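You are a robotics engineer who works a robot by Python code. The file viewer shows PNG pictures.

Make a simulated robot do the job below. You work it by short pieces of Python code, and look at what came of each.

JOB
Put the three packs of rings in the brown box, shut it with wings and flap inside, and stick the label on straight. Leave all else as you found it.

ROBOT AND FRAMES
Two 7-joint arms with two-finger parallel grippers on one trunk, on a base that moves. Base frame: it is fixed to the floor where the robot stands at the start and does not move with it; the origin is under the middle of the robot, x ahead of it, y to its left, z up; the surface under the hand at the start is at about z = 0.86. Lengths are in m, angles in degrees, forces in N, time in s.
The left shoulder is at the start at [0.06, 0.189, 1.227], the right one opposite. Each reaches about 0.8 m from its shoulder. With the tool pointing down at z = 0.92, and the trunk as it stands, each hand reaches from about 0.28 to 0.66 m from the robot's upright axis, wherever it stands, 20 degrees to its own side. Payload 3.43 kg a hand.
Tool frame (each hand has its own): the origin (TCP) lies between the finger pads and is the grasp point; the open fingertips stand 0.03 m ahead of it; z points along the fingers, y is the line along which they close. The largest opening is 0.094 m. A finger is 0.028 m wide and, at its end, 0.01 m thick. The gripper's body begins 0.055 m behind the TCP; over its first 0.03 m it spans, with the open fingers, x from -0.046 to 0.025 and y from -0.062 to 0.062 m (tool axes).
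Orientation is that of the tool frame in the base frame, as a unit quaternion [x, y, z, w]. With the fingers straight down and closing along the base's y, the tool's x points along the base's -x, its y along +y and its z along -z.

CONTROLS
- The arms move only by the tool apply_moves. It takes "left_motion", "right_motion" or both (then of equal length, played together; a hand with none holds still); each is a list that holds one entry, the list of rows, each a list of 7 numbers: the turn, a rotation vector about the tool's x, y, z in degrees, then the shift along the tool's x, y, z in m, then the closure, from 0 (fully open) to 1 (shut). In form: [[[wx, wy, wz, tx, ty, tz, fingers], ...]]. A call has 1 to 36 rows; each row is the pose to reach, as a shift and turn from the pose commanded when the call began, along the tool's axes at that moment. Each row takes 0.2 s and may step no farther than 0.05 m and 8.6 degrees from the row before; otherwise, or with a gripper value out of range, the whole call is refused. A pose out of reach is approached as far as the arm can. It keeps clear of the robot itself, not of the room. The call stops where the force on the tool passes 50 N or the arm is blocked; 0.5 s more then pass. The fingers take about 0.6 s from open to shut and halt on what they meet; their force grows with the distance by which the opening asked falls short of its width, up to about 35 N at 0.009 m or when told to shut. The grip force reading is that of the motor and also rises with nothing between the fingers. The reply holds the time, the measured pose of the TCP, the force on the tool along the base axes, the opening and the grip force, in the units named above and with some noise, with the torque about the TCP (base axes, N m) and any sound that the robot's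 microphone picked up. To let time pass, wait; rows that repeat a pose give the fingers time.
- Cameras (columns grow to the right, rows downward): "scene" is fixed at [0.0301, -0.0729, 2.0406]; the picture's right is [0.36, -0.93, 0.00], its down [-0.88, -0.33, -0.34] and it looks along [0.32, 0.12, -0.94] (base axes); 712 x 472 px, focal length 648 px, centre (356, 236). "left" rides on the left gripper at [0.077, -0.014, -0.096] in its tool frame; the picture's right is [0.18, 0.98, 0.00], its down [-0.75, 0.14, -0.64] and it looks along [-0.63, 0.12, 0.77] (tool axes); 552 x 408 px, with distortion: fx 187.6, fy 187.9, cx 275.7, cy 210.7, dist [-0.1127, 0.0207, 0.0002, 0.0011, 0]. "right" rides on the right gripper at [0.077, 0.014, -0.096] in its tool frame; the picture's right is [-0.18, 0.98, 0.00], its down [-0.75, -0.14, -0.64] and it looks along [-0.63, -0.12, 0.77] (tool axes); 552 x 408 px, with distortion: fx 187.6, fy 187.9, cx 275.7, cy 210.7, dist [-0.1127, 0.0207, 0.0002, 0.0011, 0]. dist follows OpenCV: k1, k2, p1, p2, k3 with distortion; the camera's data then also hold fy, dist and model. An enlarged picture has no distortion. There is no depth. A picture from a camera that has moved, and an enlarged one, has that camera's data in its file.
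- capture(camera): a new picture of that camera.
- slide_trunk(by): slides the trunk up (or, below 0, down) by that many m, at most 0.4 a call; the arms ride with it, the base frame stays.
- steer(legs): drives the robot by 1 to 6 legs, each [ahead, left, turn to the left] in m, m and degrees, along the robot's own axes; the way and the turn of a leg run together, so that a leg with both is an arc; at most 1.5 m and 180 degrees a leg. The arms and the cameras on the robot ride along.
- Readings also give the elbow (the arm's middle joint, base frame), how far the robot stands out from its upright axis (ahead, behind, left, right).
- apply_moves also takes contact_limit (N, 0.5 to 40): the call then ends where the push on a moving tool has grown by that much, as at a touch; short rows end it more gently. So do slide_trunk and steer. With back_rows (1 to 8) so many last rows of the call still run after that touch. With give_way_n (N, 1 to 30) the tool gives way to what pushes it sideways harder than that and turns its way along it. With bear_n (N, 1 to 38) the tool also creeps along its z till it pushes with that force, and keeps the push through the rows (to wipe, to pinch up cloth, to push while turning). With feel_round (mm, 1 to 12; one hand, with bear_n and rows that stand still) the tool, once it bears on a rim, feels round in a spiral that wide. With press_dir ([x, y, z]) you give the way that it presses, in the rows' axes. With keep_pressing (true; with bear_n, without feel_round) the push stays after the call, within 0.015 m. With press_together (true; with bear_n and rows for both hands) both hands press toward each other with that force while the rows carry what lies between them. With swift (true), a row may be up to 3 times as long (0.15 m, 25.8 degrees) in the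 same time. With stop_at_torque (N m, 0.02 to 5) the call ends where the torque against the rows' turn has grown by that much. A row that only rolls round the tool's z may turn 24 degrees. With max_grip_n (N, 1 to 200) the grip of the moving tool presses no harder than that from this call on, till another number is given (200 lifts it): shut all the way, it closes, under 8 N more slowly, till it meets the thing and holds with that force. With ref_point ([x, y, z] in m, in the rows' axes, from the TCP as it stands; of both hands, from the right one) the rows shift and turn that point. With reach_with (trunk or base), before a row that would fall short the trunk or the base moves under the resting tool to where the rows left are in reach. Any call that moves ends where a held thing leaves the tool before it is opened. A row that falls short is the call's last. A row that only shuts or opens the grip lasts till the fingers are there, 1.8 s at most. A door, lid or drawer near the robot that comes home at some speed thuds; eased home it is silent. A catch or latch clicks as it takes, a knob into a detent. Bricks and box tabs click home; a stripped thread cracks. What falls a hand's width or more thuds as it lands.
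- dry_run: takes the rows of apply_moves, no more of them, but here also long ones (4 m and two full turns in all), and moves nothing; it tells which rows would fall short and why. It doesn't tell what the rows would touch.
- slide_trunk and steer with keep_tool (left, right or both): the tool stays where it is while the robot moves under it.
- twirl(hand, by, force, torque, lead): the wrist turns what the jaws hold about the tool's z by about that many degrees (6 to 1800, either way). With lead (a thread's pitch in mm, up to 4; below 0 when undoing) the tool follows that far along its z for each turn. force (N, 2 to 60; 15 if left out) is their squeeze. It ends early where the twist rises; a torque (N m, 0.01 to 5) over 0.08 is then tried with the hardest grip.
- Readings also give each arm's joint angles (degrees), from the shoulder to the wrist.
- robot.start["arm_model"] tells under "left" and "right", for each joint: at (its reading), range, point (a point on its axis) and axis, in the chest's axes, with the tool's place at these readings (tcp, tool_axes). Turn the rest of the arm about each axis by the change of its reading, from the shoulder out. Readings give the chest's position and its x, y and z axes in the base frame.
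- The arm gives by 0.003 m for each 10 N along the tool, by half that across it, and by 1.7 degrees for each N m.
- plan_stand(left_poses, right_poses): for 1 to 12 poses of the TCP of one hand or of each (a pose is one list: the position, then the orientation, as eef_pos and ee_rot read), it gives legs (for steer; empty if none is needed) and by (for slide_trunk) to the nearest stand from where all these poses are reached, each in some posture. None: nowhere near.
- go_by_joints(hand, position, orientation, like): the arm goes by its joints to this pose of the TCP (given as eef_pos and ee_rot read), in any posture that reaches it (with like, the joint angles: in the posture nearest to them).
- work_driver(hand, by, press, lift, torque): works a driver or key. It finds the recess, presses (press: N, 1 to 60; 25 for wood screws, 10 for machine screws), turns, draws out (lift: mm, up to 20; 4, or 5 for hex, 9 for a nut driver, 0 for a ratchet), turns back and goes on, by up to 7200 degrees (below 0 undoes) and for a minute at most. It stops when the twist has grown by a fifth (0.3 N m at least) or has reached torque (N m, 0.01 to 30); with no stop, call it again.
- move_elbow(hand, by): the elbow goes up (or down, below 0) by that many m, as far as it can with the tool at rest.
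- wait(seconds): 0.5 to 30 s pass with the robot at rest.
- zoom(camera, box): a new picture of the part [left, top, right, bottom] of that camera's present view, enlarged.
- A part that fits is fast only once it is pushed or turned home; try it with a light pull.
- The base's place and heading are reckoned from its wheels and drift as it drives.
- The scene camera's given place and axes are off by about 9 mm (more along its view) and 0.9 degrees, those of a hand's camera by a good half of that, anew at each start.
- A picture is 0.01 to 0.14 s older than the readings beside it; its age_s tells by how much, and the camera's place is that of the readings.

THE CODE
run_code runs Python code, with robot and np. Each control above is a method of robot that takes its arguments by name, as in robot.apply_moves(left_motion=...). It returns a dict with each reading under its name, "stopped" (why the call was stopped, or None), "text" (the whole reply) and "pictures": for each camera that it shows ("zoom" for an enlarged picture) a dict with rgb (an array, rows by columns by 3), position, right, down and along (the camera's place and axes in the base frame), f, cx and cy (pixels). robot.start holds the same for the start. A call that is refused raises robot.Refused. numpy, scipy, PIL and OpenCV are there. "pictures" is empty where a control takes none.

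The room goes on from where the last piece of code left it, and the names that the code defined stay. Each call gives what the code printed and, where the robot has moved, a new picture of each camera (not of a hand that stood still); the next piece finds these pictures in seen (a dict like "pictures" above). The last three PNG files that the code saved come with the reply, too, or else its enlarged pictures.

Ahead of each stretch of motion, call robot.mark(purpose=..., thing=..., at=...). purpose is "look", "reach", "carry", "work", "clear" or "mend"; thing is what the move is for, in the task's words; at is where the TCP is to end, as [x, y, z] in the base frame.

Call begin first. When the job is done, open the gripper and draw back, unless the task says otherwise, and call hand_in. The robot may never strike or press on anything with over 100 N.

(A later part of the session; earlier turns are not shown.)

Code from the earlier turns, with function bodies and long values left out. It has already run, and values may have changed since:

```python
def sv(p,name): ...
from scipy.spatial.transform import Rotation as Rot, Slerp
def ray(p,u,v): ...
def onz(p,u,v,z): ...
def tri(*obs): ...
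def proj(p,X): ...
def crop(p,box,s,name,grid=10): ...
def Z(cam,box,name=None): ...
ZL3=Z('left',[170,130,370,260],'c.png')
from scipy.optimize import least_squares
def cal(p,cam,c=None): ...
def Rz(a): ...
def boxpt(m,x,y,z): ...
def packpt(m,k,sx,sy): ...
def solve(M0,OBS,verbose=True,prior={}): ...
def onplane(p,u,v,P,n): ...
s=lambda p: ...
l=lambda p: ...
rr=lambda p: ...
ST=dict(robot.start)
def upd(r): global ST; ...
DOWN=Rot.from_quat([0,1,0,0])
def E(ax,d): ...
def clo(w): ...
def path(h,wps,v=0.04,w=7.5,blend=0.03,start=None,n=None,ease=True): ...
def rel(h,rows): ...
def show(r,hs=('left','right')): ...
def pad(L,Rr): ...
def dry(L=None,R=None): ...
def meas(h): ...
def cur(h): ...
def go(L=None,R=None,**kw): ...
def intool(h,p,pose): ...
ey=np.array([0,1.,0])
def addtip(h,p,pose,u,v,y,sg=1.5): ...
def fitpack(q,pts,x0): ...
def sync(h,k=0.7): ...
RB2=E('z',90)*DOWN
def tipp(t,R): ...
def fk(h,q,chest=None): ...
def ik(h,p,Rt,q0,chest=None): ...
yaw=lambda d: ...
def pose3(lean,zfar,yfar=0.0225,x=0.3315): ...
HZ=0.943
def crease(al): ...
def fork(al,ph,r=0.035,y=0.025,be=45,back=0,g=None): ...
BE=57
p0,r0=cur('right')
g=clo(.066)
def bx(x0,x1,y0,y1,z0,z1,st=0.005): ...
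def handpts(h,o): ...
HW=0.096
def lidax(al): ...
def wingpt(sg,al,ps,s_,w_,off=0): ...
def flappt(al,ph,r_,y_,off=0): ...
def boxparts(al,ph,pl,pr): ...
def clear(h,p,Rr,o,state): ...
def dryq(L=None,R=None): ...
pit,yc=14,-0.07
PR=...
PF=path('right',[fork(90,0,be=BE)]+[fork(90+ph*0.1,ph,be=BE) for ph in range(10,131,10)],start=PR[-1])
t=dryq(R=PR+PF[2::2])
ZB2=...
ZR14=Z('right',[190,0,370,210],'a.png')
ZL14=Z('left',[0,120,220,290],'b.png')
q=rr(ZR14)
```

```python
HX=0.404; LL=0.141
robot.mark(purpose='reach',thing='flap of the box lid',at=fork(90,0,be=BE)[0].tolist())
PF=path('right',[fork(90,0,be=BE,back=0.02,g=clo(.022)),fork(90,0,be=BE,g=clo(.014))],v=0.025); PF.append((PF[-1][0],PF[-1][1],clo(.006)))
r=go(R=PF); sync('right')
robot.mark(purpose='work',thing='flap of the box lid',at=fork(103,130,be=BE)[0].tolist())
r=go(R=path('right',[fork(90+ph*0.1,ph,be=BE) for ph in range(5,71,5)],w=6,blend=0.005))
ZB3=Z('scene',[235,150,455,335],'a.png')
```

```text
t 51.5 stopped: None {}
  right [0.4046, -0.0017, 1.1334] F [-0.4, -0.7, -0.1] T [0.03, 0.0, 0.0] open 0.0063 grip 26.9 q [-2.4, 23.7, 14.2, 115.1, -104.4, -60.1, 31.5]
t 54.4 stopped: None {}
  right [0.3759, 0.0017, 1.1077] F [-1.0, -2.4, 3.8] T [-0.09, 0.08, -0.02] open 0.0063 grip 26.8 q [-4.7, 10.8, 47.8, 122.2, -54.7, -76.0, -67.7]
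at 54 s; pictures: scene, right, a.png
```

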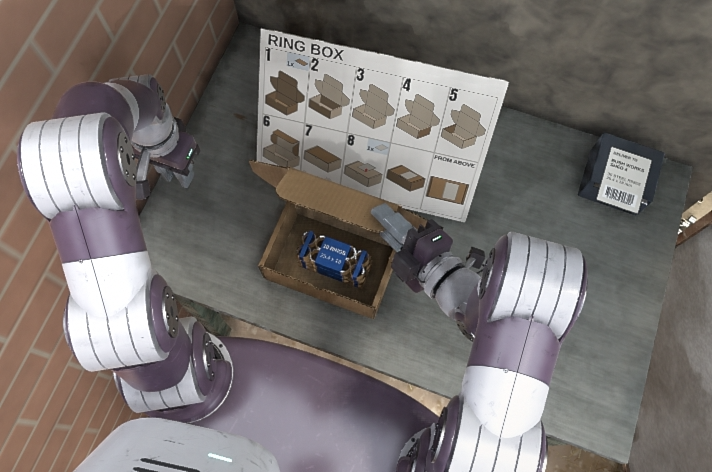

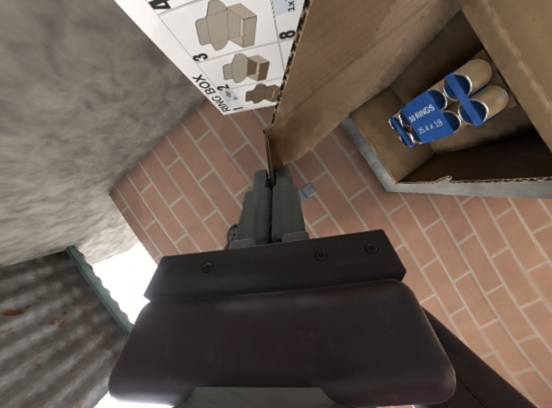

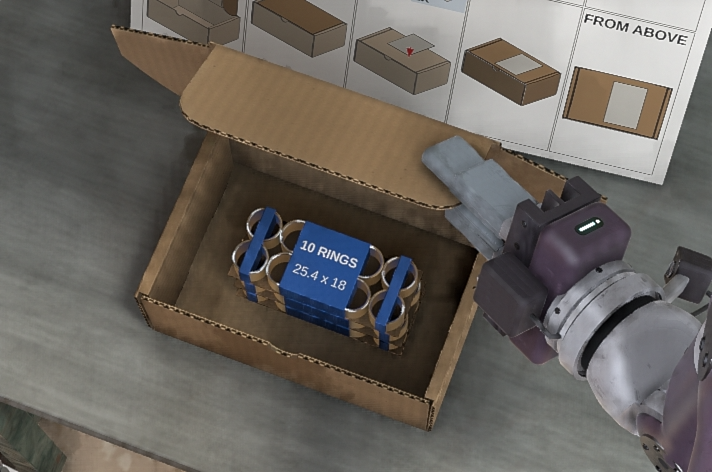

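```python
ZR15=Z('right',[200,60,420,230],'a.png'); ZL15=Z('left',[0,0,260,290],'b.png')
def boxpose(Zp,fl,fr):
    a=onz(s(Zp),*fl,HZ); b=onz(s(Zp),*fr,HZ); print('front corners',a,b,'mid',(a+b)/2,'yaw',np.degrees(np.arctan2(-(a-b)[0],(a-b)[1]))); return a,b
boxpose(ZB2,(125,326),(427,432)); boxpose(ZB3,(135,294),(434,401))
print([onz(s(ZB3),u,v,1.084) for u,v in[(215,43),(497,141)]],[onz(s(ZB2),u,v,1.084) for u,v in[(207,66),(490,161)]])
```

```text
front corners [0.2594 0.1984 0.943 ] [ 0.2627 -0.0198  0.943 ] mid [0.261  0.0893 0.943 ] yaw 0.8538745119389332
front corners [0.2828 0.201  0.943 ] [ 0.2842 -0.017   0.943 ] mid [0.2835 0.092  0.943 ] yaw 0.37356460599146724
[array([0.4201, 0.1841, 1.084 ]), array([ 0.4195, -0.0047,  1.084 ])] [array([0.4036, 0.1827, 1.084 ]), array([ 0.4055, -0.0051,  1.084 ])]
at 54 s; pictures: a.png, b.png
```

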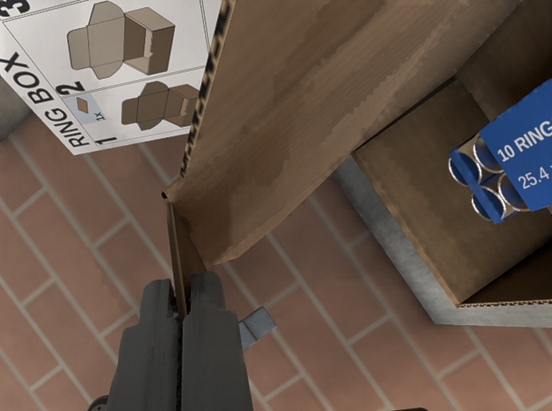

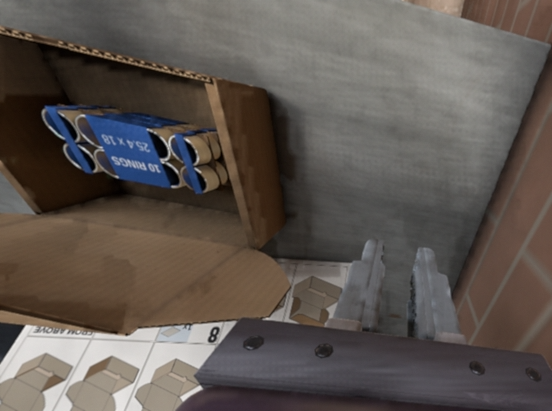

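```python
pc,rc=cur('right'); CR=np.array([0.4205,0,1.083])
def about(d,shift=(0,0,0)): 
    Rr=E('y',-d); c=np.array([CR[0],pc[1],CR[2]]); return c+Rr.apply(pc-c)+shift,Rr*rc,None
for tot in (72,66,60,54):
    PR=path('right',[about(d,(-0.004*d/tot,0,0.0008*min(1,d/15))) for d in np.linspace(3,tot,20)],w=5,blend=0.004)
    t=dryq(R=PR); print(tot,t)
    if 'every' in t: break
HX=0.426; BY=0.091
print(clear('right',PR[-1][0],PR[-1][1],0.006,(86,63+tot-4,0,0)))
```

```text
72 every row is in reach
{'lid': (11, 47), 'flap': (3, 39), 'wl': (159, 222), 'wr': (16, 7), 'walls': (61, 31), 'zmin': 0.911, 'ymax': 0.234}
at 54 s; pictures: scene
```

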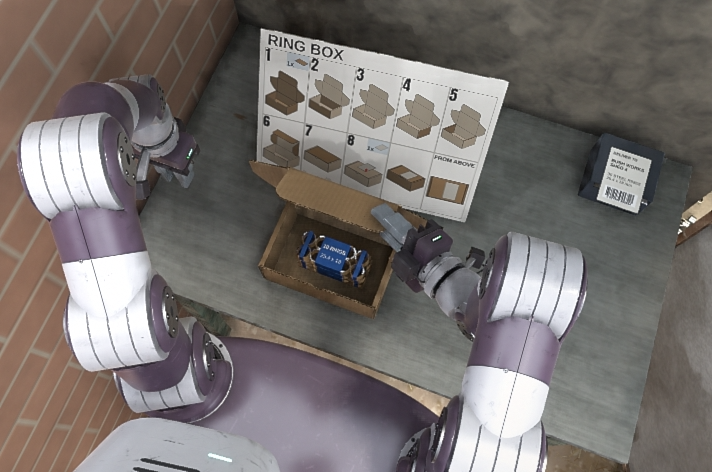

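```python
tot=70
PR=path('right',[about(d,(-0.004*d/tot,0,0.0008*min(1,d/15))) for d in np.linspace(3,tot,20)],w=5,blend=0.004)
r=go(R=PR+[PR[-1]]*3)
def mom(h,c,ax): return float((np.array(ST[h+'_wrist_torque'])+np.cross(meas(h)[0]-c,ST[h+'_wrist_force']))@ax)
print(mom('right',CR+[-0.004,0,0],ey))
ZB4=Z('scene',[235,150,455,335],'a.png'); ZR16=Z('right',[200,60,420,260],'b.png')
```

```text
t 58.3 stopped: None {}
  right [0.38, 0.0014, 1.0504] F [-1.0, 0.2, 3.2] T [0.04, 0.05, -0.04] open 0.0063 grip 27.0 q [-4.2, 40.3, 72.9, 73.7, -62.6, -115.0, -134.8]
0.1993999999999999
at 58 s; pictures: scene, right, a.png, b.png
```

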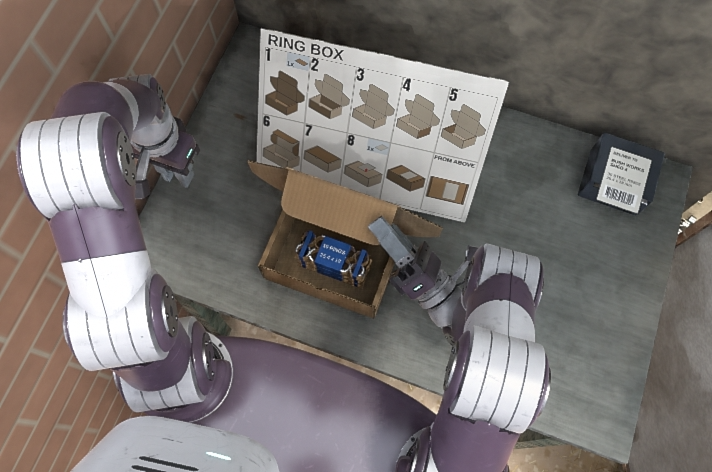

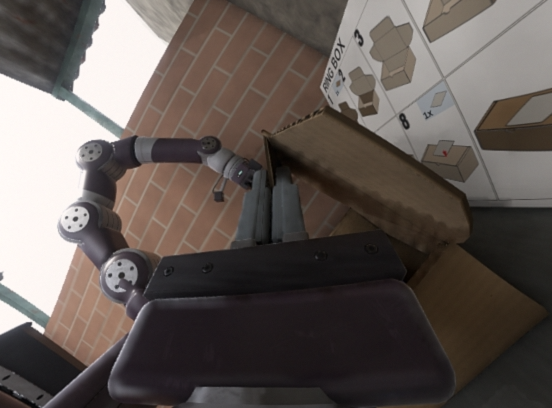

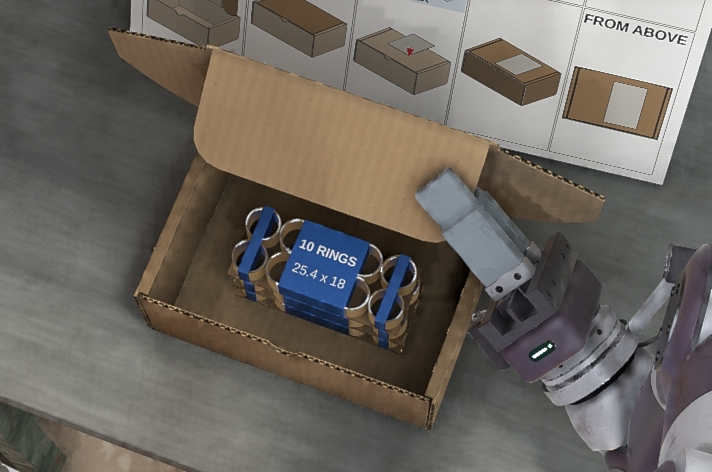

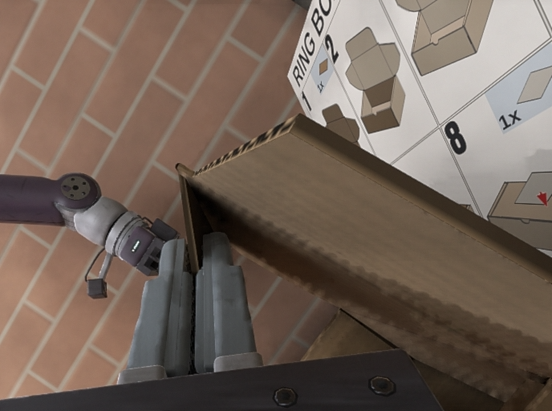

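```python
sync('right',0.4)
pc,rc=cur('right'); CR=np.array([0.4165,0,1.0835])
robot.mark(purpose='clear',thing='flap of the box lid',at=about(-32)[0].tolist())
W_=[about(-d)[:2]+(clo(np.interp(d,[0,8,16,32],[0.006,0.014,0.022,0.045])),) for d in np.linspace(2,32,16)]
PR=path('right',W_,w=5,blend=0.004)
r=go(R=PR); sync('right')
ZB5=Z('scene',[235,150,455,335],'a.png'); ZR17=Z('right',[200,60,420,260],'b.png'); ZL17=Z('left',[0,60,220,290],'c.png')
```

```text
t 60.6 stopped: None {}
  right [0.3674, 0.0029, 1.075] F [-0.9, -0.3, 0.2] T [-0.02, 0.03, 0.01] open 0.0463 grip 0.2 q [-5.2, 23.3, 69.1, 99.8, -53.8, -103.3, -109.1]
at 61 s; pictures: scene, right, a.png, b.png, c.png
```

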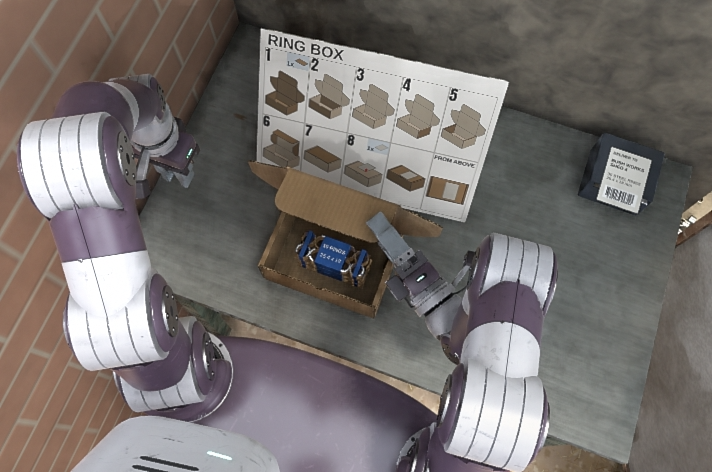

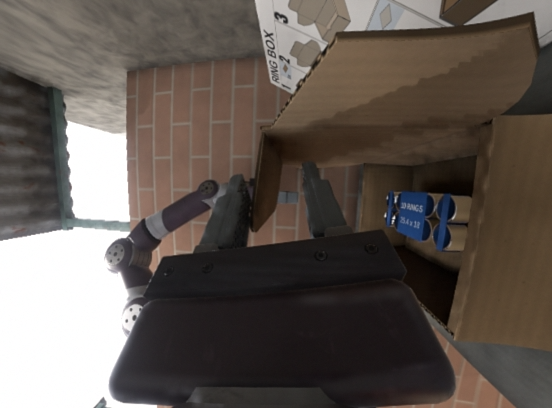

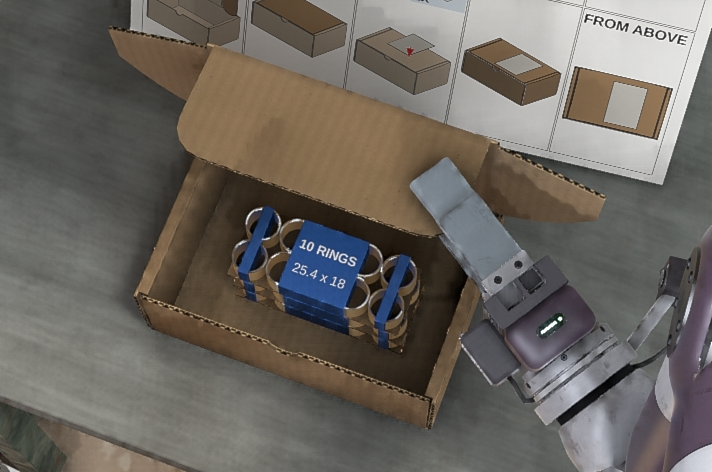

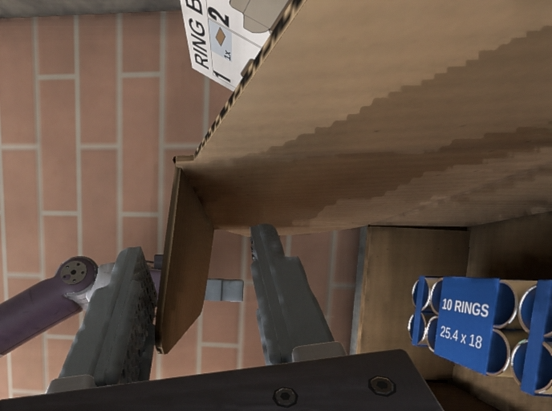

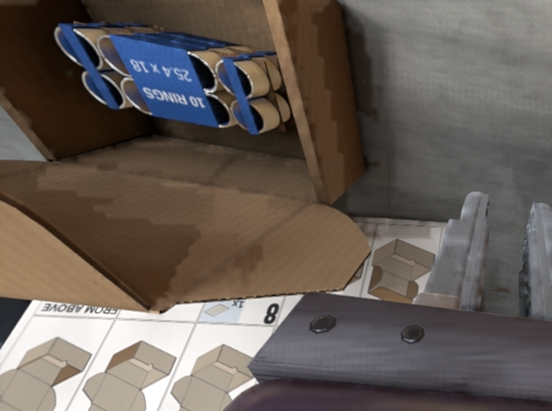

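```python
boxpose(ZB5,(134,293),(434,400))
print('before',[onz(s(ZB2),u,v,z) for u,v,z in[(103,50,1.049),(108,77,1.007),(601,224,1.049),(594,248,1.007)]])
print('now',[onz(s(ZB5),u,v,z) for u,v,z in[(108,30,1.049),(114,57,1.007),(605,198,1.049),(598,223,1.007),(212,46,1.084),(493,141,1.084)]])
print(tri((s(ZB5),108,30),(l(ZL17),347,288)),tri((s(ZB5),114,57),(l(ZL17),371,249)),tri((s(ZB5),212,46),(l(ZL17),155,312)))
q=rr(ZR17); print('flap tip',onplane(q,160,352,[0,0.018,0],ey),'crease',onplane(q,177,163,[0,-0.004,0],ey))
HX=0.4265; BY=0.0905
def hrot(sg,yaw,lean=20,pitch=0): return E('y',-pitch)*E('x',-sg*lean)*E('z',sg*(yaw-90))*DOWN
def Bpts(sg,o): return np.array([[x,-sg*(o/2+t),0.028] for x in(-.013,.013) for t in(0,.008)])
def wedge(sg,P,yaw,o,lean=20,pitch=0,xoff=0):
    Rr=hrot(sg,yaw,lean,pitch); return np.array(P)-Rr.apply([xoff,-sg*(o/2+.008),0.028]),Rr,clo(o)
def pushw(sg,al,ps,s_,w_,yaw,o,lean=20,pitch=0):
    Rr=hrot(sg,yaw,lean,pitch); P=wingpt(sg,al,ps,s_,w_,0.0015); nn=wingpt(sg,al,ps,s_,w_,1.0015)-P
    B=Rr.apply(Bpts(sg,o)); ref=Rr.apply([-.013,-sg*(o/2+.004),0.028]); pen=((B-ref)@nn).min()
    return P-ref-pen*nn,Rr,clo(o)
for h,sg in(('left',1),('right',-1)):
    q=np.array(ST[h+'_joint angles']) if sg>0 else np.array([0,20,25,110,-130,-30,60.])
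    for nm,(p,Rr,gg),st in [('start',wedge(sg,wingpt(sg,86.5,0,0.088,0.076,0.006),55,0.03),(86.5,80,0,0)),('55',wedge(sg,wingpt(sg,84,55,0.088,0.076),55,0.03),(84,80,55,55)),
        ('97',pushw(sg,84,97,0.09,0.058,-30,0.068),(84,80,97,97)),('a60',pushw(sg,60,97,0.09,0.058,-30,0.068,pitch=8),(60,80,97,97)),('a40',pushw(sg,40,97,0.09,0.058,-30,0.068,pitch=15),(40,80,97,97))]:
        q,e=ik(h,p,Rr,q); print(h,nm,p,np.round(q),round(e,1),clear(h,p,Rr,(1-gg)*.094,st))
```

```text
front corners [0.2832 0.202  0.943 ] [ 0.2848 -0.0167  0.943 ] mid [0.284  0.0926 0.943 ] yaw 0.43184835707194674
before [array([0.4041, 0.2602, 1.049 ]), array([0.4027, 0.2631, 1.007 ]), array([ 0.4036, -0.0821,  1.049 ]), array([ 0.402 , -0.0834,  1.007 ])]
now [array([0.4185, 0.2629, 1.049 ]), array([0.4178, 0.2652, 1.007 ]), array([ 0.4211, -0.0791,  1.049 ]), array([ 0.4194, -0.0805,  1.007 ]), array([0.4175, 0.185 , 1.084 ]), array([ 0.4187, -0.0024,  1.084 ])]
(array([0.4195, 0.2637, 1.0484]), [0.0009, 0.0009]) (array([0.4171, 0.2645, 1.0096]), [0.0002, 0.0002]) (array([0.4183, 0.1855, 1.0831]), [0.0005, 0.0005])
flap tip [0.3418 0.018  1.095 ] crease [ 0.4152 -0.004   1.0851]
left start [0.4403 0.2898 1.0511] [ 24.  26.  28.  86.  24.  51. -76.] 0.0 {'lid': (71, 77), 'flap': (79, 77), 'wl': (4, 61), 'wr': (262, 260), 'walls': (106, 187), 'zmin': 1.082, 'ymax': 0.417}
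left 55 [0.3686 0.2574 1.0439] [ 24.  13.  36. 103.  28.  41. -83.] 0.0 {'lid': (64, 65), 'flap': (48, 44), 'wl': (1, 54), 'wr': (235, 233), 'walls': (85, 169), 'zmin': 1.075, 'ymax': 0.385}
left 97 [0.3988 0.1855 1.0554] [  11.    7.   43.   96.   30.   42. -155.] 0.0 {'lid': (6, 29), 'flap': (9, 25), 'wl': (2, 29), 'wr': (152, 168), 'walls': (75, 155), 'zmin': 1.09, 'ymax': 0.325}
left a60 [0.3662 0.1855 1.0261] [  14.  -10.   66.   94.   41.   33. -171.] 0.1 {'lid': (5, 18), 'flap': (11, 17), 'wl': (2, 17), 'wr': (152, 169), 'walls': (42, 122), 'zmin': 1.055, 'ymax': 0.325}
left a40 [0.3508 0.1855 0.9946] [  12.  -17.   81.   88.   42.   29. -171.] 19.1 {'lid': (1, 12), 'flap': (11, 11), 'wl': (2, 11), 'wr': (151, 169), 'walls': (8, 84), 'zmin': 1.018, 'ymax': 0.325}
right start [ 0.4403 -0.1088  1.0511] [  -2.   28.   16.  105. -145.  -37.  118.] 0.1 {'lid': (71, 77), 'flap': (79, 77), 'wl': (262, 260), 'wr': (4, 61), 'walls': (106, 187), 'zmin': 1.082, 'ymax': 0.236}
right 55 [ 0.3686 -0.0764  1.0439] [  -8.   17.   23.  117. -133.  -28.  110.] 0.0 {'lid': (64, 65), 'flap': (48, 44), 'wl': (235, 233), 'wr': (1, 54), 'walls': (85, 169), 'zmin': 1.075, 'ymax': 0.204}
right 97 [ 0.3988 -0.0045  1.0554] [ -19.   17.   28.  102. -141.  -31.   45.] 0.0 {'lid': (6, 29), 'flap': (9, 25), 'wl': (152, 168), 'wr': (2, 29), 'walls': (75, 155), 'zmin': 1.09, 'ymax': 0.144}
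right a60 [ 0.3662 -0.0045  1.0261] [ -23.    2.   52.  101. -123.  -18.   28.] 0.1 {'lid': (5, 18), 'flap': (11, 17), 'wl': (152, 169), 'wr': (2, 17), 'walls': (42, 122), 'zmin': 1.055, 'ymax': 0.144}
right a40 [ 0.3508 -0.0045  0.9946] [ -26.  -16.   82.   88. -110.  -12.   15.] 0.1 {'lid': (1, 12), 'flap': (11, 11), 'wl': (151, 169), 'wr': (2, 11), 'walls': (8, 84), 'zmin': 1.018, 'ymax': 0.144}
at 61 s; pictures: none, as the robot has not moved
```

```python
BY=0.092; HX=0.4262
def wst(sg,back): return wedge(sg,[0.4195+0.0015+back,BY+sg*0.172,1.031],55,0.03)
a=wst(1,0.007); b=wst(-1,0.007)
pc,rc=cur('right')
sl=Slerp([0,1],Rot.concatenate([rc,b[1]]))
PR=path('right',[(pc+[-0.012,-0.05,0.008],sl(0.08),None),([0.375,-0.14,1.085],sl(0.5),clo(.03)),(b[0]+[0.005,-0.022,0.008],sl(0.88),None),b],blend=0.02,w=7)
PL=path('left',[(a[0]+[0.0,0.028,0.008],Slerp([0,1],Rot.concatenate([cur('left')[1],a[1]]))(0.75),clo(.03)),a],n=len(PR),blend=0.02)
st=(86.5,78,0,0)
def mc(h,row,st):
    c=clear(h,row[0],row[1],(1-row[2])*.094,st); return {k:(min(v) if isinstance(v,tuple) else v) for k,v in c.items()}
for i in range(0,len(PR),2): print(i,mc('left',PL[i],st),mc('right',PR[i],st))
t=dryq(PL,PR); print(len(PR),t)
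```

```text
0 {'lid': 129, 'flap': 120, 'wl': 89, 'wr': 310, 'walls': 174, 'zmin': 1.136, 'ymax': 0.413} {'lid': 24, 'flap': 2, 'wl': 171, 'wr': 27, 'walls': 73, 'zmin': 1.008, 'ymax': 0.24}
2 {'lid': 123, 'flap': 117, 'wl': 78, 'wr': 305, 'walls': 167, 'zmin': 1.131, 'ymax': 0.413} {'lid': 50, 'flap': 25, 'wl': 219, 'wr': 35, 'walls': 105, 'zmin': 1.027, 'ymax': 0.273}
4 {'lid': 118, 'flap': 114, 'wl': 67, 'wr': 300, 'walls': 161, 'zmin': 1.126, 'ymax': 0.413} {'lid': 62, 'flap': 46, 'wl': 239, 'wr': 34, 'walls': 115, 'zmin': 1.032, 'ymax': 0.279}
6 {'lid': 113, 'flap': 110, 'wl': 57, 'wr': 296, 'walls': 154, 'zmin': 1.12, 'ymax': 0.413} {'lid': 75, 'flap': 69, 'wl': 260, 'wr': 35, 'walls': 124, 'zmin': 1.04, 'ymax': 0.284}
8 {'lid': 108, 'flap': 107, 'wl': 48, 'wr': 292, 'walls': 148, 'zmin': 1.115, 'ymax': 0.416} {'lid': 95, 'flap': 89, 'wl': 280, 'wr': 43, 'walls': 135, 'zmin': 1.049, 'ymax': 0.289}
10 {'lid': 105, 'flap': 104, 'wl': 40, 'wr': 289, 'walls': 142, 'zmin': 1.11, 'ymax': 0.419} {'lid': 112, 'flap': 108, 'wl': 299, 'wr': 49, 'walls': 148, 'zmin': 1.058, 'ymax': 0.293}
12 {'lid': 102, 'flap': 101, 'wl': 34, 'wr': 286, 'walls': 136, 'zmin': 1.104, 'ymax': 0.422} {'lid': 106, 'flap': 107, 'wl': 296, 'wr': 37, 'walls': 142, 'zmin': 1.066, 'ymax': 0.279}
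14 {'lid': 100, 'flap': 99, 'wl': 31, 'wr': 283, 'walls': 130, 'zmin': 1.099, 'ymax': 0.425} {'lid': 99, 'flap': 103, 'wl': 291, 'wr': 26, 'walls': 136, 'zmin': 1.076, 'ymax': 0.266}
16 {'lid': 95, 'flap': 94, 'wl': 25, 'wr': 278, 'walls': 123, 'zmin': 1.093, 'ymax': 0.426} {'lid': 96, 'flap': 98, 'wl': 288, 'wr': 22, 'walls': 129, 'zmin': 1.089, 'ymax': 0.257}
18 {'lid': 84, 'flap': 86, 'wl': 16, 'wr': 269, 'walls': 115, 'zmin': 1.088, 'ymax': 0.423} {'lid': 93, 'flap': 94, 'wl': 280, 'wr': 25, 'walls': 122, 'zmin': 1.094, 'ymax': 0.251}
20 {'lid': 73, 'flap': 78, 'wl': 6, 'wr': 261, 'walls': 107, 'zmin': 1.082, 'ymax': 0.419} {'lid': 74, 'flap': 79, 'wl': 263, 'wr': 8, 'walls': 108, 'zmin': 1.083, 'ymax': 0.237}
22 every row is in reach
at 61 s; pictures: scene
```

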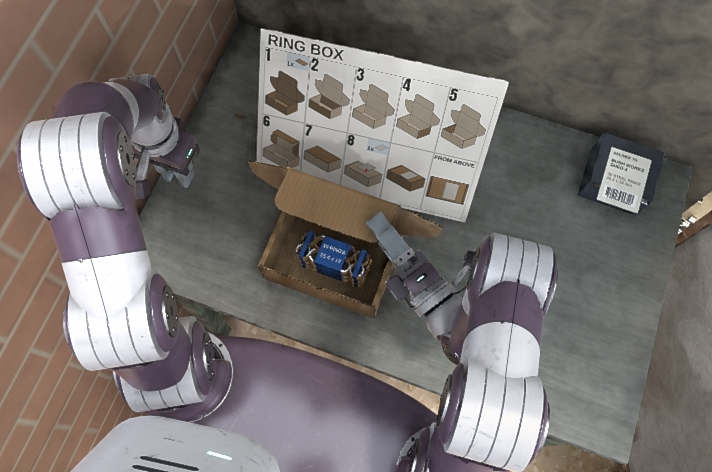

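```python
robot.mark(purpose='reach',thing='wings of the box lid',at=b[0].tolist())
r=go(PL,PR); sync('left'); sync('right')
ZB6=Z('scene',[235,140,465,325],'a.png'); ZL18=Z('left',[130,90,370,270],'b.png'); ZR18=Z('right',[190,90,430,270],'c.png')
```

```text
t 66.0 stopped: None {}
  left [0.4404, 0.2892, 1.0518] F [0.0, 2.0, 0.3] T [0.02, -0.03, 0.01] open 0.0296 grip 0.1 q [24.2, 25.7, 27.4, 87.2, 23.8, 50.7, -76.1]
  right [0.4421, -0.108, 1.0513] F [-1.1, 0.8, 0.0] T [0.03, -0.01, 0.01] open 0.0303 grip 0.0 q [-1.6, 40.2, -10.1, 119.4, -143.8, -35.1, 115.6]
at 66 s; pictures: scene, right, left, a.png, b.png, c.png
```

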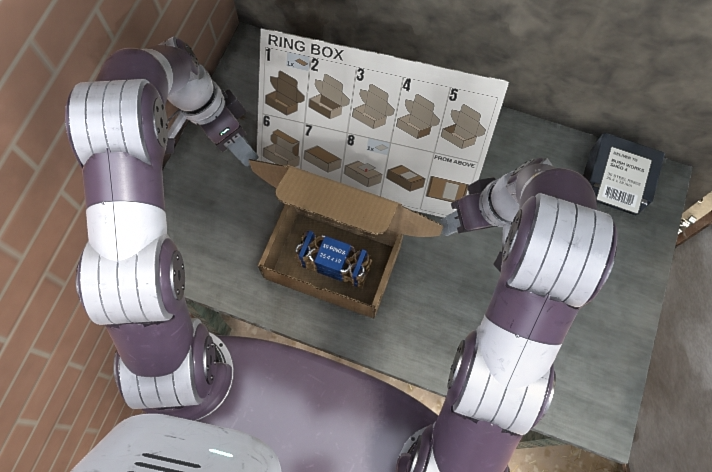

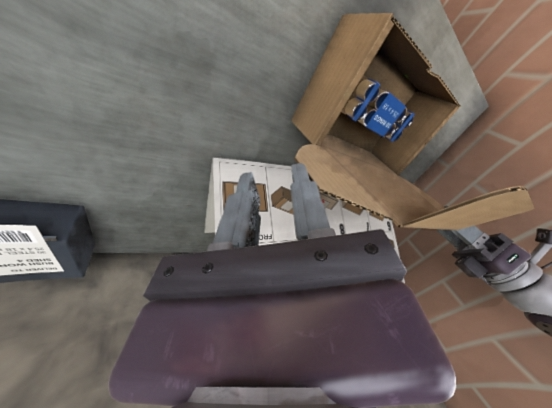

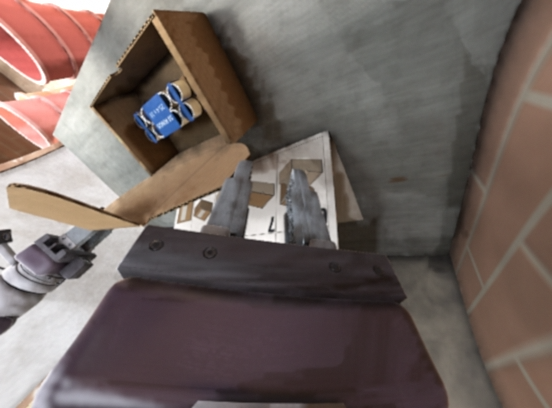

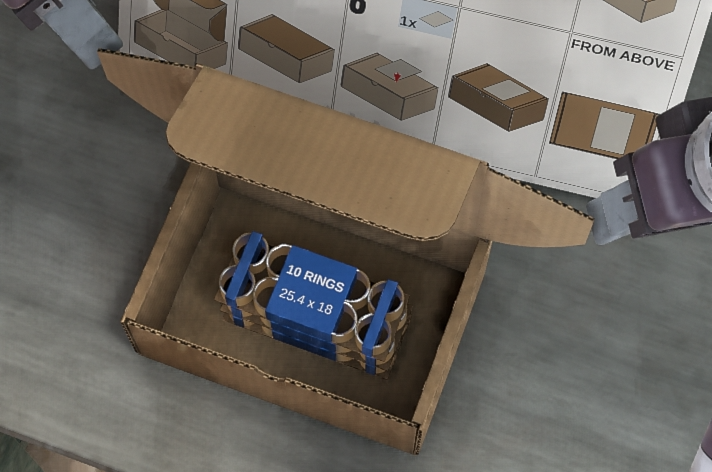

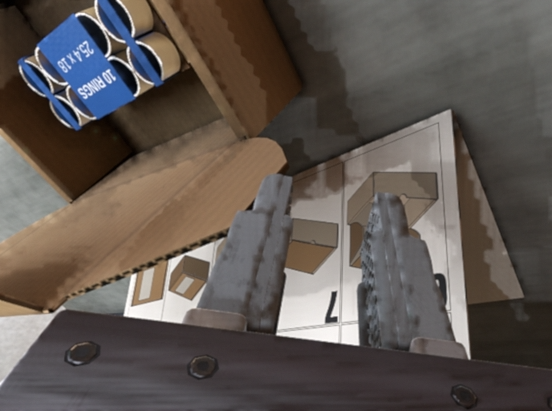

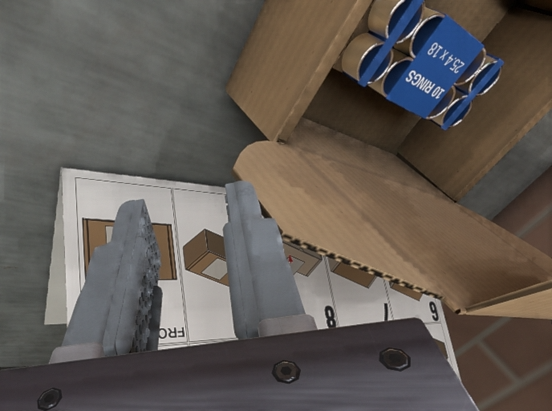

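```python
print([onz(s(ZB6),u,v,z) for u,v,z in[(99,51,1.049),(594,219,1.049)]])
def wd(sg,dx,dy,yaw=55): return wedge(sg,[0.421-dx,BY+sg*(0.172-dy),1.031],yaw,0.03)
robot.mark(purpose='work',thing='wings of the box lid',at=[0.399,-0.003,1.055])
seq=[(0.008,0),(0.018,0.001),(0.028,0.0032),(0.034,0.0055)]
PL=path('left',[wd(1,*x) for x in seq],v=0.005,blend=0.002,ease=False); PR=path('right',[wd(-1,*x) for x in seq],v=0.005,blend=0.002,n=len(PL),ease=False)
r=go(PL,PR,contact_limit=10)
def looks():
    global ZB6,ZL18,ZR18
    ZB6=Z('scene',[235,150,465,335],'a.png'); ZL18=Z('left',[110,60,390,270],'b.png'); ZR18=Z('right',[170,60,450,270],'c.png')
looks()
```

```text
[array([0.4224, 0.2619, 1.049 ]), array([ 0.4244, -0.0793,  1.049 ])]
t 68.3 stopped: None {}
  left [0.4018, 0.2871, 1.0516] F [0.1, 5.8, 0.0] T [0.16, -0.01, -0.06] open 0.0294 grip 0.1 q [26.4, 18.8, 30.9, 95.4, 24.6, 46.6, -80.2]
  right [0.3993, -0.1033, 1.0501] F [0.4, -5.8, -2.0] T [-0.22, -0.02, 0.07] open 0.0294 grip 0.0 q [-2.6, 34.6, -7.3, 128.2, -137.9, -30.2, 110.0]
at 68 s; pictures: scene, right, left, a.png, b.png, c.png
```

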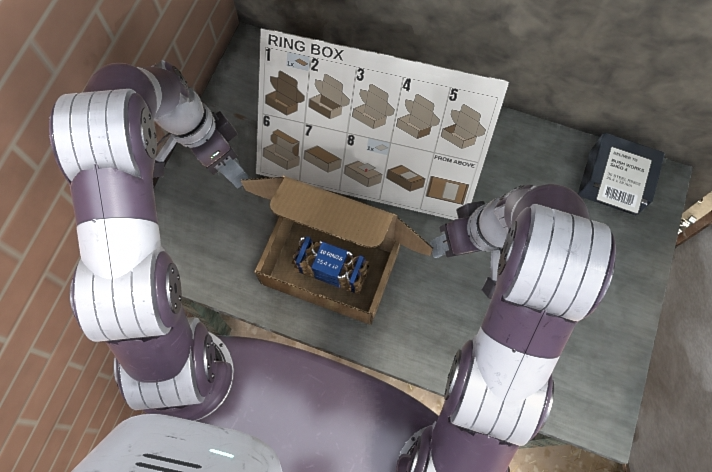

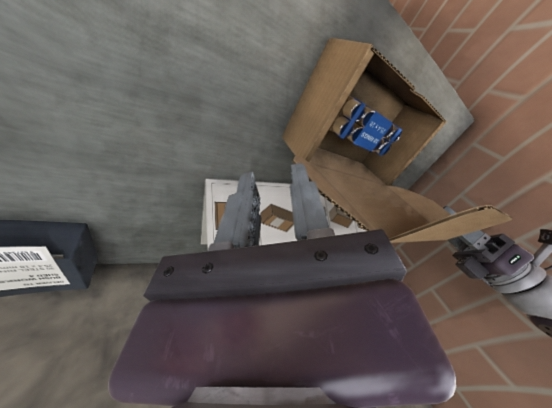

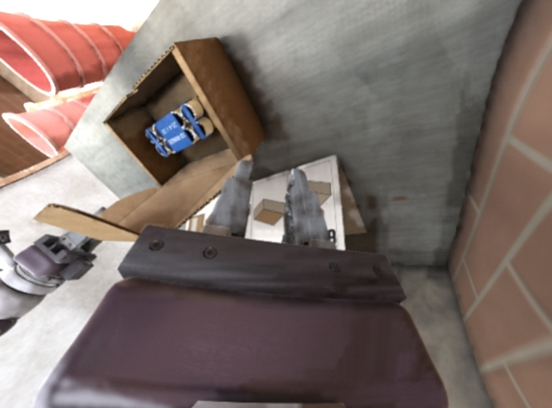

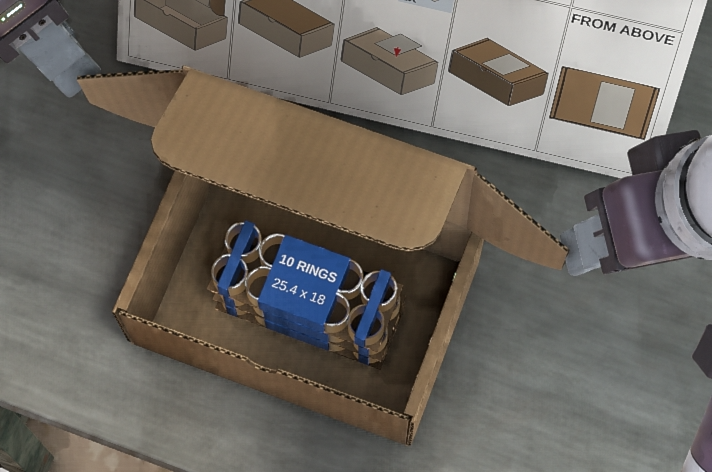

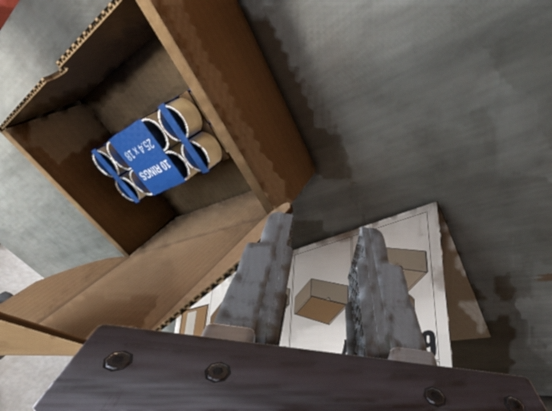

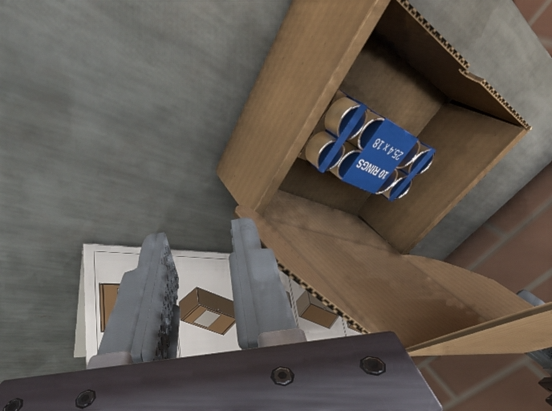

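```python
boxpose(ZB6,(113,311),(413,417))
print(np.array([onz(s(ZB6),u,v,z) for u,v,z in[(78,79,1.047),(90,105,1.005),(185,69,1.083),(474,168,1.083),(568,247,1.047),(561,269,1.005)]]))
for h,sg in(('left',1),('right',-1)):
    p,Rr=meas(h); print(h,p+Rr.apply([[x,-sg*0.023,0.028] for x in(-.014,0,.014)]))
```

```text
front corners [0.2694 0.2021 0.943 ] [ 0.272  -0.0155  0.943 ] mid [0.2707 0.0933 0.943 ] yaw 0.678989493917839
[[ 0.383   0.2599  1.047 ]
 [ 0.3833  0.2587  1.005 ]
 [ 0.4     0.1876  1.083 ]
 [ 0.4008 -0.0047  1.083 ]
 [ 0.3853 -0.075   1.047 ]
 [ 0.3844 -0.0756  1.005 ]]
left [[0.4001 0.2523 1.0343]
 [0.3886 0.2599 1.0316]
 [0.3771 0.2674 1.0289]]
right [[ 0.3977 -0.0686  1.0328]
 [ 0.3862 -0.0761  1.0301]
 [ 0.3747 -0.0836  1.0273]]
at 68 s; pictures: none, as the robot has not moved
```

```python
HX=0.4135; BY=0.092
seq=[(0.034+0.076*(np.sin(np.radians(p))-np.sin(np.radians(16))),0.076*(1-np.cos(np.radians(p)))+0.002) for p in np.linspace(20,56,10)]
WL=[wd(1,*x) for x in seq]; WR=[wd(-1,*x) for x in seq]
print(WL[-1][0],pushw(1,84.5,56,0.091,0.063,55,0.03)[0])
WL+=[pushw(1,84.5,64,0.091,0.063,53,0.04)]; WR+=[pushw(-1,84.5,64,0.091,0.063,53,0.04)]
PL=path('left',WL,v=0.008,blend=0.003); PR=path('right',WR,v=0.008,blend=0.003,n=len(PL))
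r=go(PL,PR); looks()
```

```text
[0.3581 0.2558 1.0509] [0.3563 0.2592 1.0473]
t 70.4 stopped: None {}
  left [0.3542, 0.2547, 1.0454] F [-0.6, 2.4, 1.2] T [-0.04, 0.04, -0.02] open 0.0402 grip 0.1 q [24.7, 11.9, 33.1, 108.0, 28.8, 39.5, -86.1]
  right [0.3529, -0.072, 1.0455] F [-1.0, -1.5, 0.0] T [0.0, 0.0, 0.0] open 0.0397 grip 0.1 q [-9.1, 29.9, -3.7, 136.2, -124.1, -23.8, 99.5]
at 70 s; pictures: scene, right, left, a.png, b.png, c.png
```

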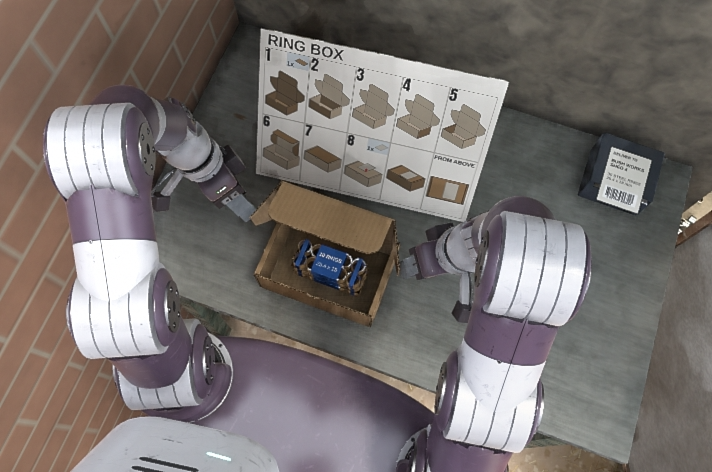

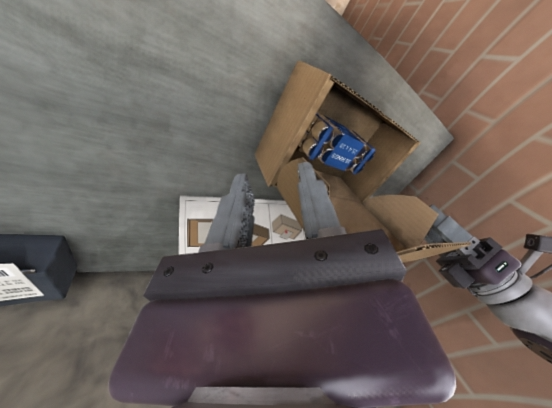

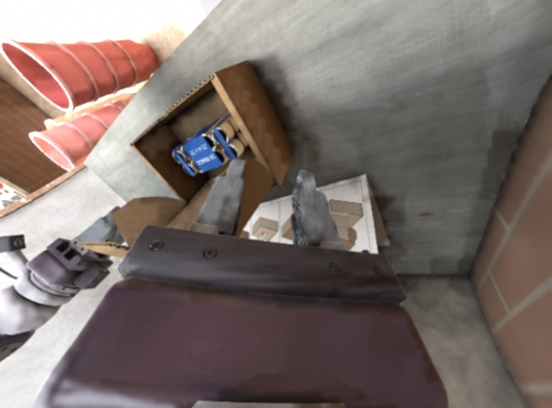

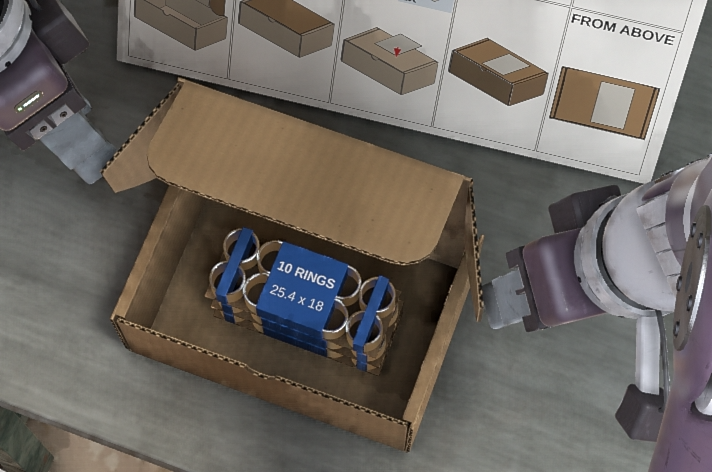

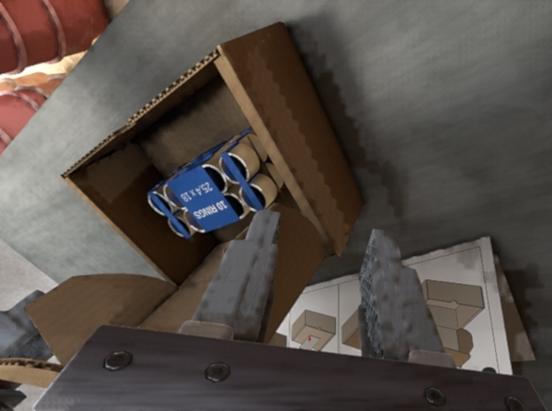

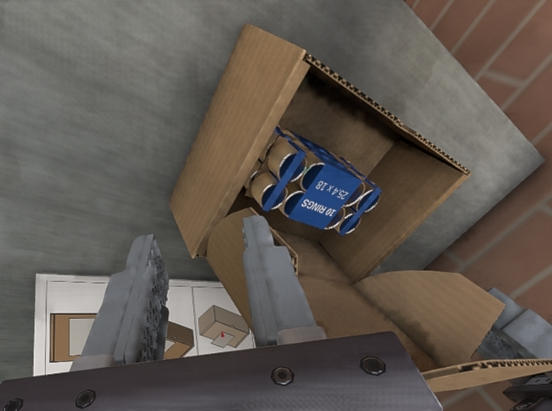

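```python
BS=dict(hx=0.41,by=0.092,yaw=0.5,al=82,ph=78,pl=62,pr=62)
def bpt(b,n):
    u,nn=lidax(b['al']); sg=1 if n[-1]=='L' else -1; k=n[:-1]
    def wg(s_,w_):
        p=np.radians(b['pl'] if sg>0 else b['pr']); return sg*0.096*ey+s_*u+w_*(sg*ey*np.cos(p)+nn*np.sin(p))
    X={'F':lambda:np.array([-0.143,sg*0.1095,0]),'B':lambda:np.array([0,sg*0.1095,0]),'Fb':lambda:np.array([-0.143,sg*0.1095,-0.083]),'Bb':lambda:np.array([0.001,sg*0.1095,-0.083]),
       'lid':lambda:0.141*u+sg*0.096*ey,'wa':lambda:wg(0.1065,0.0755),'wb':lambda:wg(0.064,0.0765),'ft':lambda:0.141*u+lidax(b['al']-b['ph'])[0]*0.075+sg*0.074*ey}[k]()
    return np.array([b['hx'],b['by'],HZ])+E('z',b['yaw']).apply(X)
def fitbox(obs):
    global BS,HX,BY
    ks=list(BS); x0=np.array([BS[k] for k in ks],float); sc=np.array([.05,.05,20,40,40,40,40])
    f=lambda x:np.r_[np.concatenate([proj(p,bpt(dict(zip(ks,x)),n))[0]-[u,v] for n,p,u,v in obs])/2,(x-x0)/sc]
    so=least_squares(f,x0,x_scale=sc,loss='soft_l1'); BS=dict(zip(ks,so.x)); HX=BS['hx']; BY=BS['by']
    print({k:round(float(v),4) for k,v in BS.items()}); print([(o[0],np.round(so.fun[2*i:2*i+2]*2).tolist()) for i,o in enumerate(obs) if abs(so.fun[2*i:2*i+2]).max()>1.5])
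S_,L_,R_=s(ZB6),l(ZL18),rr(ZR18)
fitbox([('FL',S_,111,318),('FR',S_,411,423),('lidL',S_,180,80),('lidR',S_,470,179),('waL',S_,104,173),('wbL',S_,114,192),('waR',S_,483,308),('wbR',S_,478,321),
('FL',L_,219,46),('FR',L_,61,176),('BL',L_,340,254),('waR',L_,25,305),('wbR',L_,75,277),('FR',R_,306,50),('FL',R_,471,172),('BR',R_,196,257),('waL',R_,506,303),('wbL',R_,457,273)])
for h,sg in(('left',1),('right',-1)):
    p,Rr=meas(h); X=p+Rr.apply(Bpts(sg,0.04)); ps=BS['pl' if sg>0 else 'pr']; O=wingpt(sg,BS['al'],ps,0,0)
    A=np.stack([wingpt(sg,BS['al'],ps,1,0)-O,wingpt(sg,BS['al'],ps,0,1)-O,wingpt(sg,BS['al'],ps,0,0,1)-O],1); print(h,(X-O)@A)
```

```text
{'hx': 0.4085, 'by': 0.0916, 'yaw': 0.1342, 'al': 83.7986, 'ph': 78.0, 'pl': 64.5439, 'pr': 64.3454}
[('FR', [3.0, 4.0]), ('FL', [5.0, -1.0]), ('wbR', [-4.0, -1.0]), ('wbL', [6.0, 0.0])]
left [[0.0897 0.0572 0.0118]
 [0.0924 0.0587 0.0044]
 [0.0867 0.0827 0.0159]
 [0.0894 0.0842 0.0086]]
right [[0.0899 0.0583 0.0115]
 [0.0926 0.0598 0.0041]
 [0.0868 0.0838 0.0155]
 [0.0894 0.0853 0.0081]]
at 70 s; pictures: none, as the robot has not moved
```

```python
from scipy.optimize import brentq
def Bpts(sg,o): return np.array([[x,-sg*(o/2+t),0.028] for x in(-.014,.014) for t in(0,.0105)])
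def pushw(sg,al,ps,s_,w_,yaw,o,lean=20,pitch=0):
    Rr=hrot(sg,yaw,lean,pitch); P=wingpt(sg,al,ps,s_,w_,0.0015); nn=wingpt(sg,al,ps,s_,w_,1.0015)-P
    B=Rr.apply(Bpts(sg,o)); ref=Rr.apply([-.014,-sg*(o/2+.008),0.028]); pen=((B-ref)@nn).min()
    return P-ref-pen*nn,Rr,clo(o)
def Agap(sg,al,p,Rr,o):
    A=p+Rr.apply([[x,sg*(o/2+t),z] for x in(-.014,.014) for t in(0,.01) for z in np.arange(.028,-.055,-.004)]); u,n=lidax(al); A=A-[HX,BY,HZ]
    m=(np.abs(A[:,1])<HW)&(A@u<LL)
    if not m.any(): return 1,0,0
    d=-(A[m]@n)-0.0015; i=d.argmin(); return d[i],(A[m]@u)[i],A[m][i,1]
def vb(sg,al,ps,s_,w_,yaw,lean,pitch,gap):
    f=lambda o:Agap(sg,al,*pushw(sg,al,ps,s_,w_,yaw,o,lean,pitch)[:2],o)[0]-gap
    o=brentq(f,0.04,0.13); return pushw(sg,al,ps,s_,w_,yaw,min(o,0.0935),lean,pitch),o
for sg,yw,ln,pt in((1,-22,20,0),(1,-20,20,8),(-1,-33,26,22),(-1,-33,26,28)):
    h='left' if sg>0 else 'right'; q=np.array(ST[h+'_joint angles'])
    for al in(84,70,55,42):
        row,o=vb(sg,al,97,0.092,0.057,yw,ln,pt*(84-al)/42,0.002); q,e=ik(h,row[0],row[1],q)
        print(h,al,round(o,4),np.round(Agap(sg,al,row[0],row[1],o),3),np.round(q),round(e,1),clear(h,row[0],row[1],o,(al,78,97,97)))
```

```text
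left 84 0.0569 [0.002 0.094 0.071] [  13.    7.   40.  102.   31.   40. -151.] 0.0 {'lid': (4, 32), 'flap': (8, 26), 'wl': (3, 31), 'wr': (166, 180), 'walls': (77, 158), 'zmin': 1.091, 'ymax': 0.336}
left 70 0.0583 [0.002 0.079 0.071] [  14.    6.   44.  104.   34.   37. -155.] 0.0 {'lid': (4, 22), 'flap': (12, 21), 'wl': (3, 21), 'wr': (166, 177), 'walls': (58, 140), 'zmin': 1.072, 'ymax': 0.336}
left 55 0.0649 [0.002 0.061 0.068] [  14.    7.   48.  104.   38.   33. -160.] 0.0 {'lid': (4, 15), 'flap': (13, 14), 'wl': (3, 14), 'wr': (163, 176), 'walls': (34, 118), 'zmin': 1.049, 'ymax': 0.334}
left 42 0.0768 [0.002 0.041 0.064] [  14.    9.   51.  101.   41.   30. -164.] 0.0 {'lid': (3, 15), 'flap': (16, 14), 'wl': (3, 14), 'wr': (159, 177), 'walls': (11, 95), 'zmin': 1.026, 'ymax': 0.332}
left 84 0.0561 [0.002 0.093 0.073] [  13.    7.   40.  102.   31.   40. -149.] 0.0 {'lid': (4, 32), 'flap': (8, 26), 'wl': (3, 31), 'wr': (168, 181), 'walls': (77, 158), 'zmin': 1.091, 'ymax': 0.337}
left 70 0.0571 [0.002 0.081 0.073] [  15.    3.   46.  105.   37.   35. -158.] 0.0 {'lid': (4, 23), 'flap': (12, 23), 'wl': (3, 23), 'wr': (168, 179), 'walls': (58, 140), 'zmin': 1.072, 'ymax': 0.337}
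left 55 0.0613 [0.002 0.067 0.072] [  16.   -0.   54.  105.   45.   30. -168.] 0.0 {'lid': (4, 17), 'flap': (12, 16), 'wl': (3, 16), 'wr': (167, 177), 'walls': (35, 116), 'zmin': 1.048, 'ymax': 0.336}
left 42 0.0683 [0.002 0.053 0.069] [  16.  -10.   72.   95.   48.   30. -171.] 0.0 {'lid': (3, 14), 'flap': (14, 14), 'wl': (3, 14), 'wr': (164, 177), 'walls': (13, 94), 'zmin': 1.025, 'ymax': 0.335}
right 84 0.0628 [ 0.002  0.103 -0.061] [ -16.   31.    0.  125. -121.  -30.   20.] 0.1 {'lid': (5, 34), 'flap': (7, 30), 'wl': (154, 179), 'wr': (3, 34), 'walls': (75, 154), 'zmin': 1.084, 'ymax': 0.157}
right 70 0.0619 [ 0.002  0.095 -0.061] [-18.  19.  19. 125. -94. -22.  -9.] 0.1 {'lid': (5, 29), 'flap': (13, 28), 'wl': (154, 178), 'wr': (3, 28), 'walls': (58, 137), 'zmin': 1.066, 'ymax': 0.157}
right 55 0.0619 [ 0.002  0.088 -0.061] [-21.  -0.  51. 114. -67. -20. -36.] 0.1 {'lid': (5, 25), 'flap': (18, 24), 'wl': (154, 179), 'wr': (3, 24), 'walls': (36, 111), 'zmin': 1.041, 'ymax': 0.157}
right 42 0.0629 [ 0.002  0.081 -0.061] [-25. -14.  73. 106. -46. -21. -56.] 0.1 {'lid': (4, 21), 'flap': (19, 21), 'wl': (154, 179), 'wr': (3, 21), 'walls': (15, 84), 'zmin': 1.017, 'ymax': 0.157}
right 84 0.0628 [ 0.002  0.103 -0.061] [ -16.   31.    0.  125. -121.  -30.   20.] 0.1 {'lid': (5, 34), 'flap': (7, 30), 'wl': (154, 179), 'wr': (3, 34), 'walls': (75, 154), 'zmin': 1.084, 'ymax': 0.157}
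right 70 0.0621 [ 0.002  0.098 -0.061] [-19.  14.  26. 122. -91. -22. -12.] 0.1 {'lid': (5, 31), 'flap': (11, 29), 'wl': (154, 179), 'wr': (3, 30), 'walls': (59, 136), 'zmin': 1.066, 'ymax': 0.157}
right 55 0.0618 [ 0.002  0.092 -0.061] [-23. -11.  64. 109. -62. -19. -40.] 0.1 {'lid': (5, 27), 'flap': (16, 26), 'wl': (154, 178), 'wr': (3, 26), 'walls': (38, 108), 'zmin': 1.04, 'ymax': 0.157}
right 42 0.0619 [ 0.002  0.088 -0.061] [-27. -17.  76. 109. -27. -26. -74.] 0.1 {'lid': (5, 25), 'flap': (18, 24), 'wl': (154, 179), 'wr': (3, 24), 'walls': (17, 80), 'zmin': 1.015, 'ymax': 0.157}
at 70 s; pictures: none, as the robot has not moved
```

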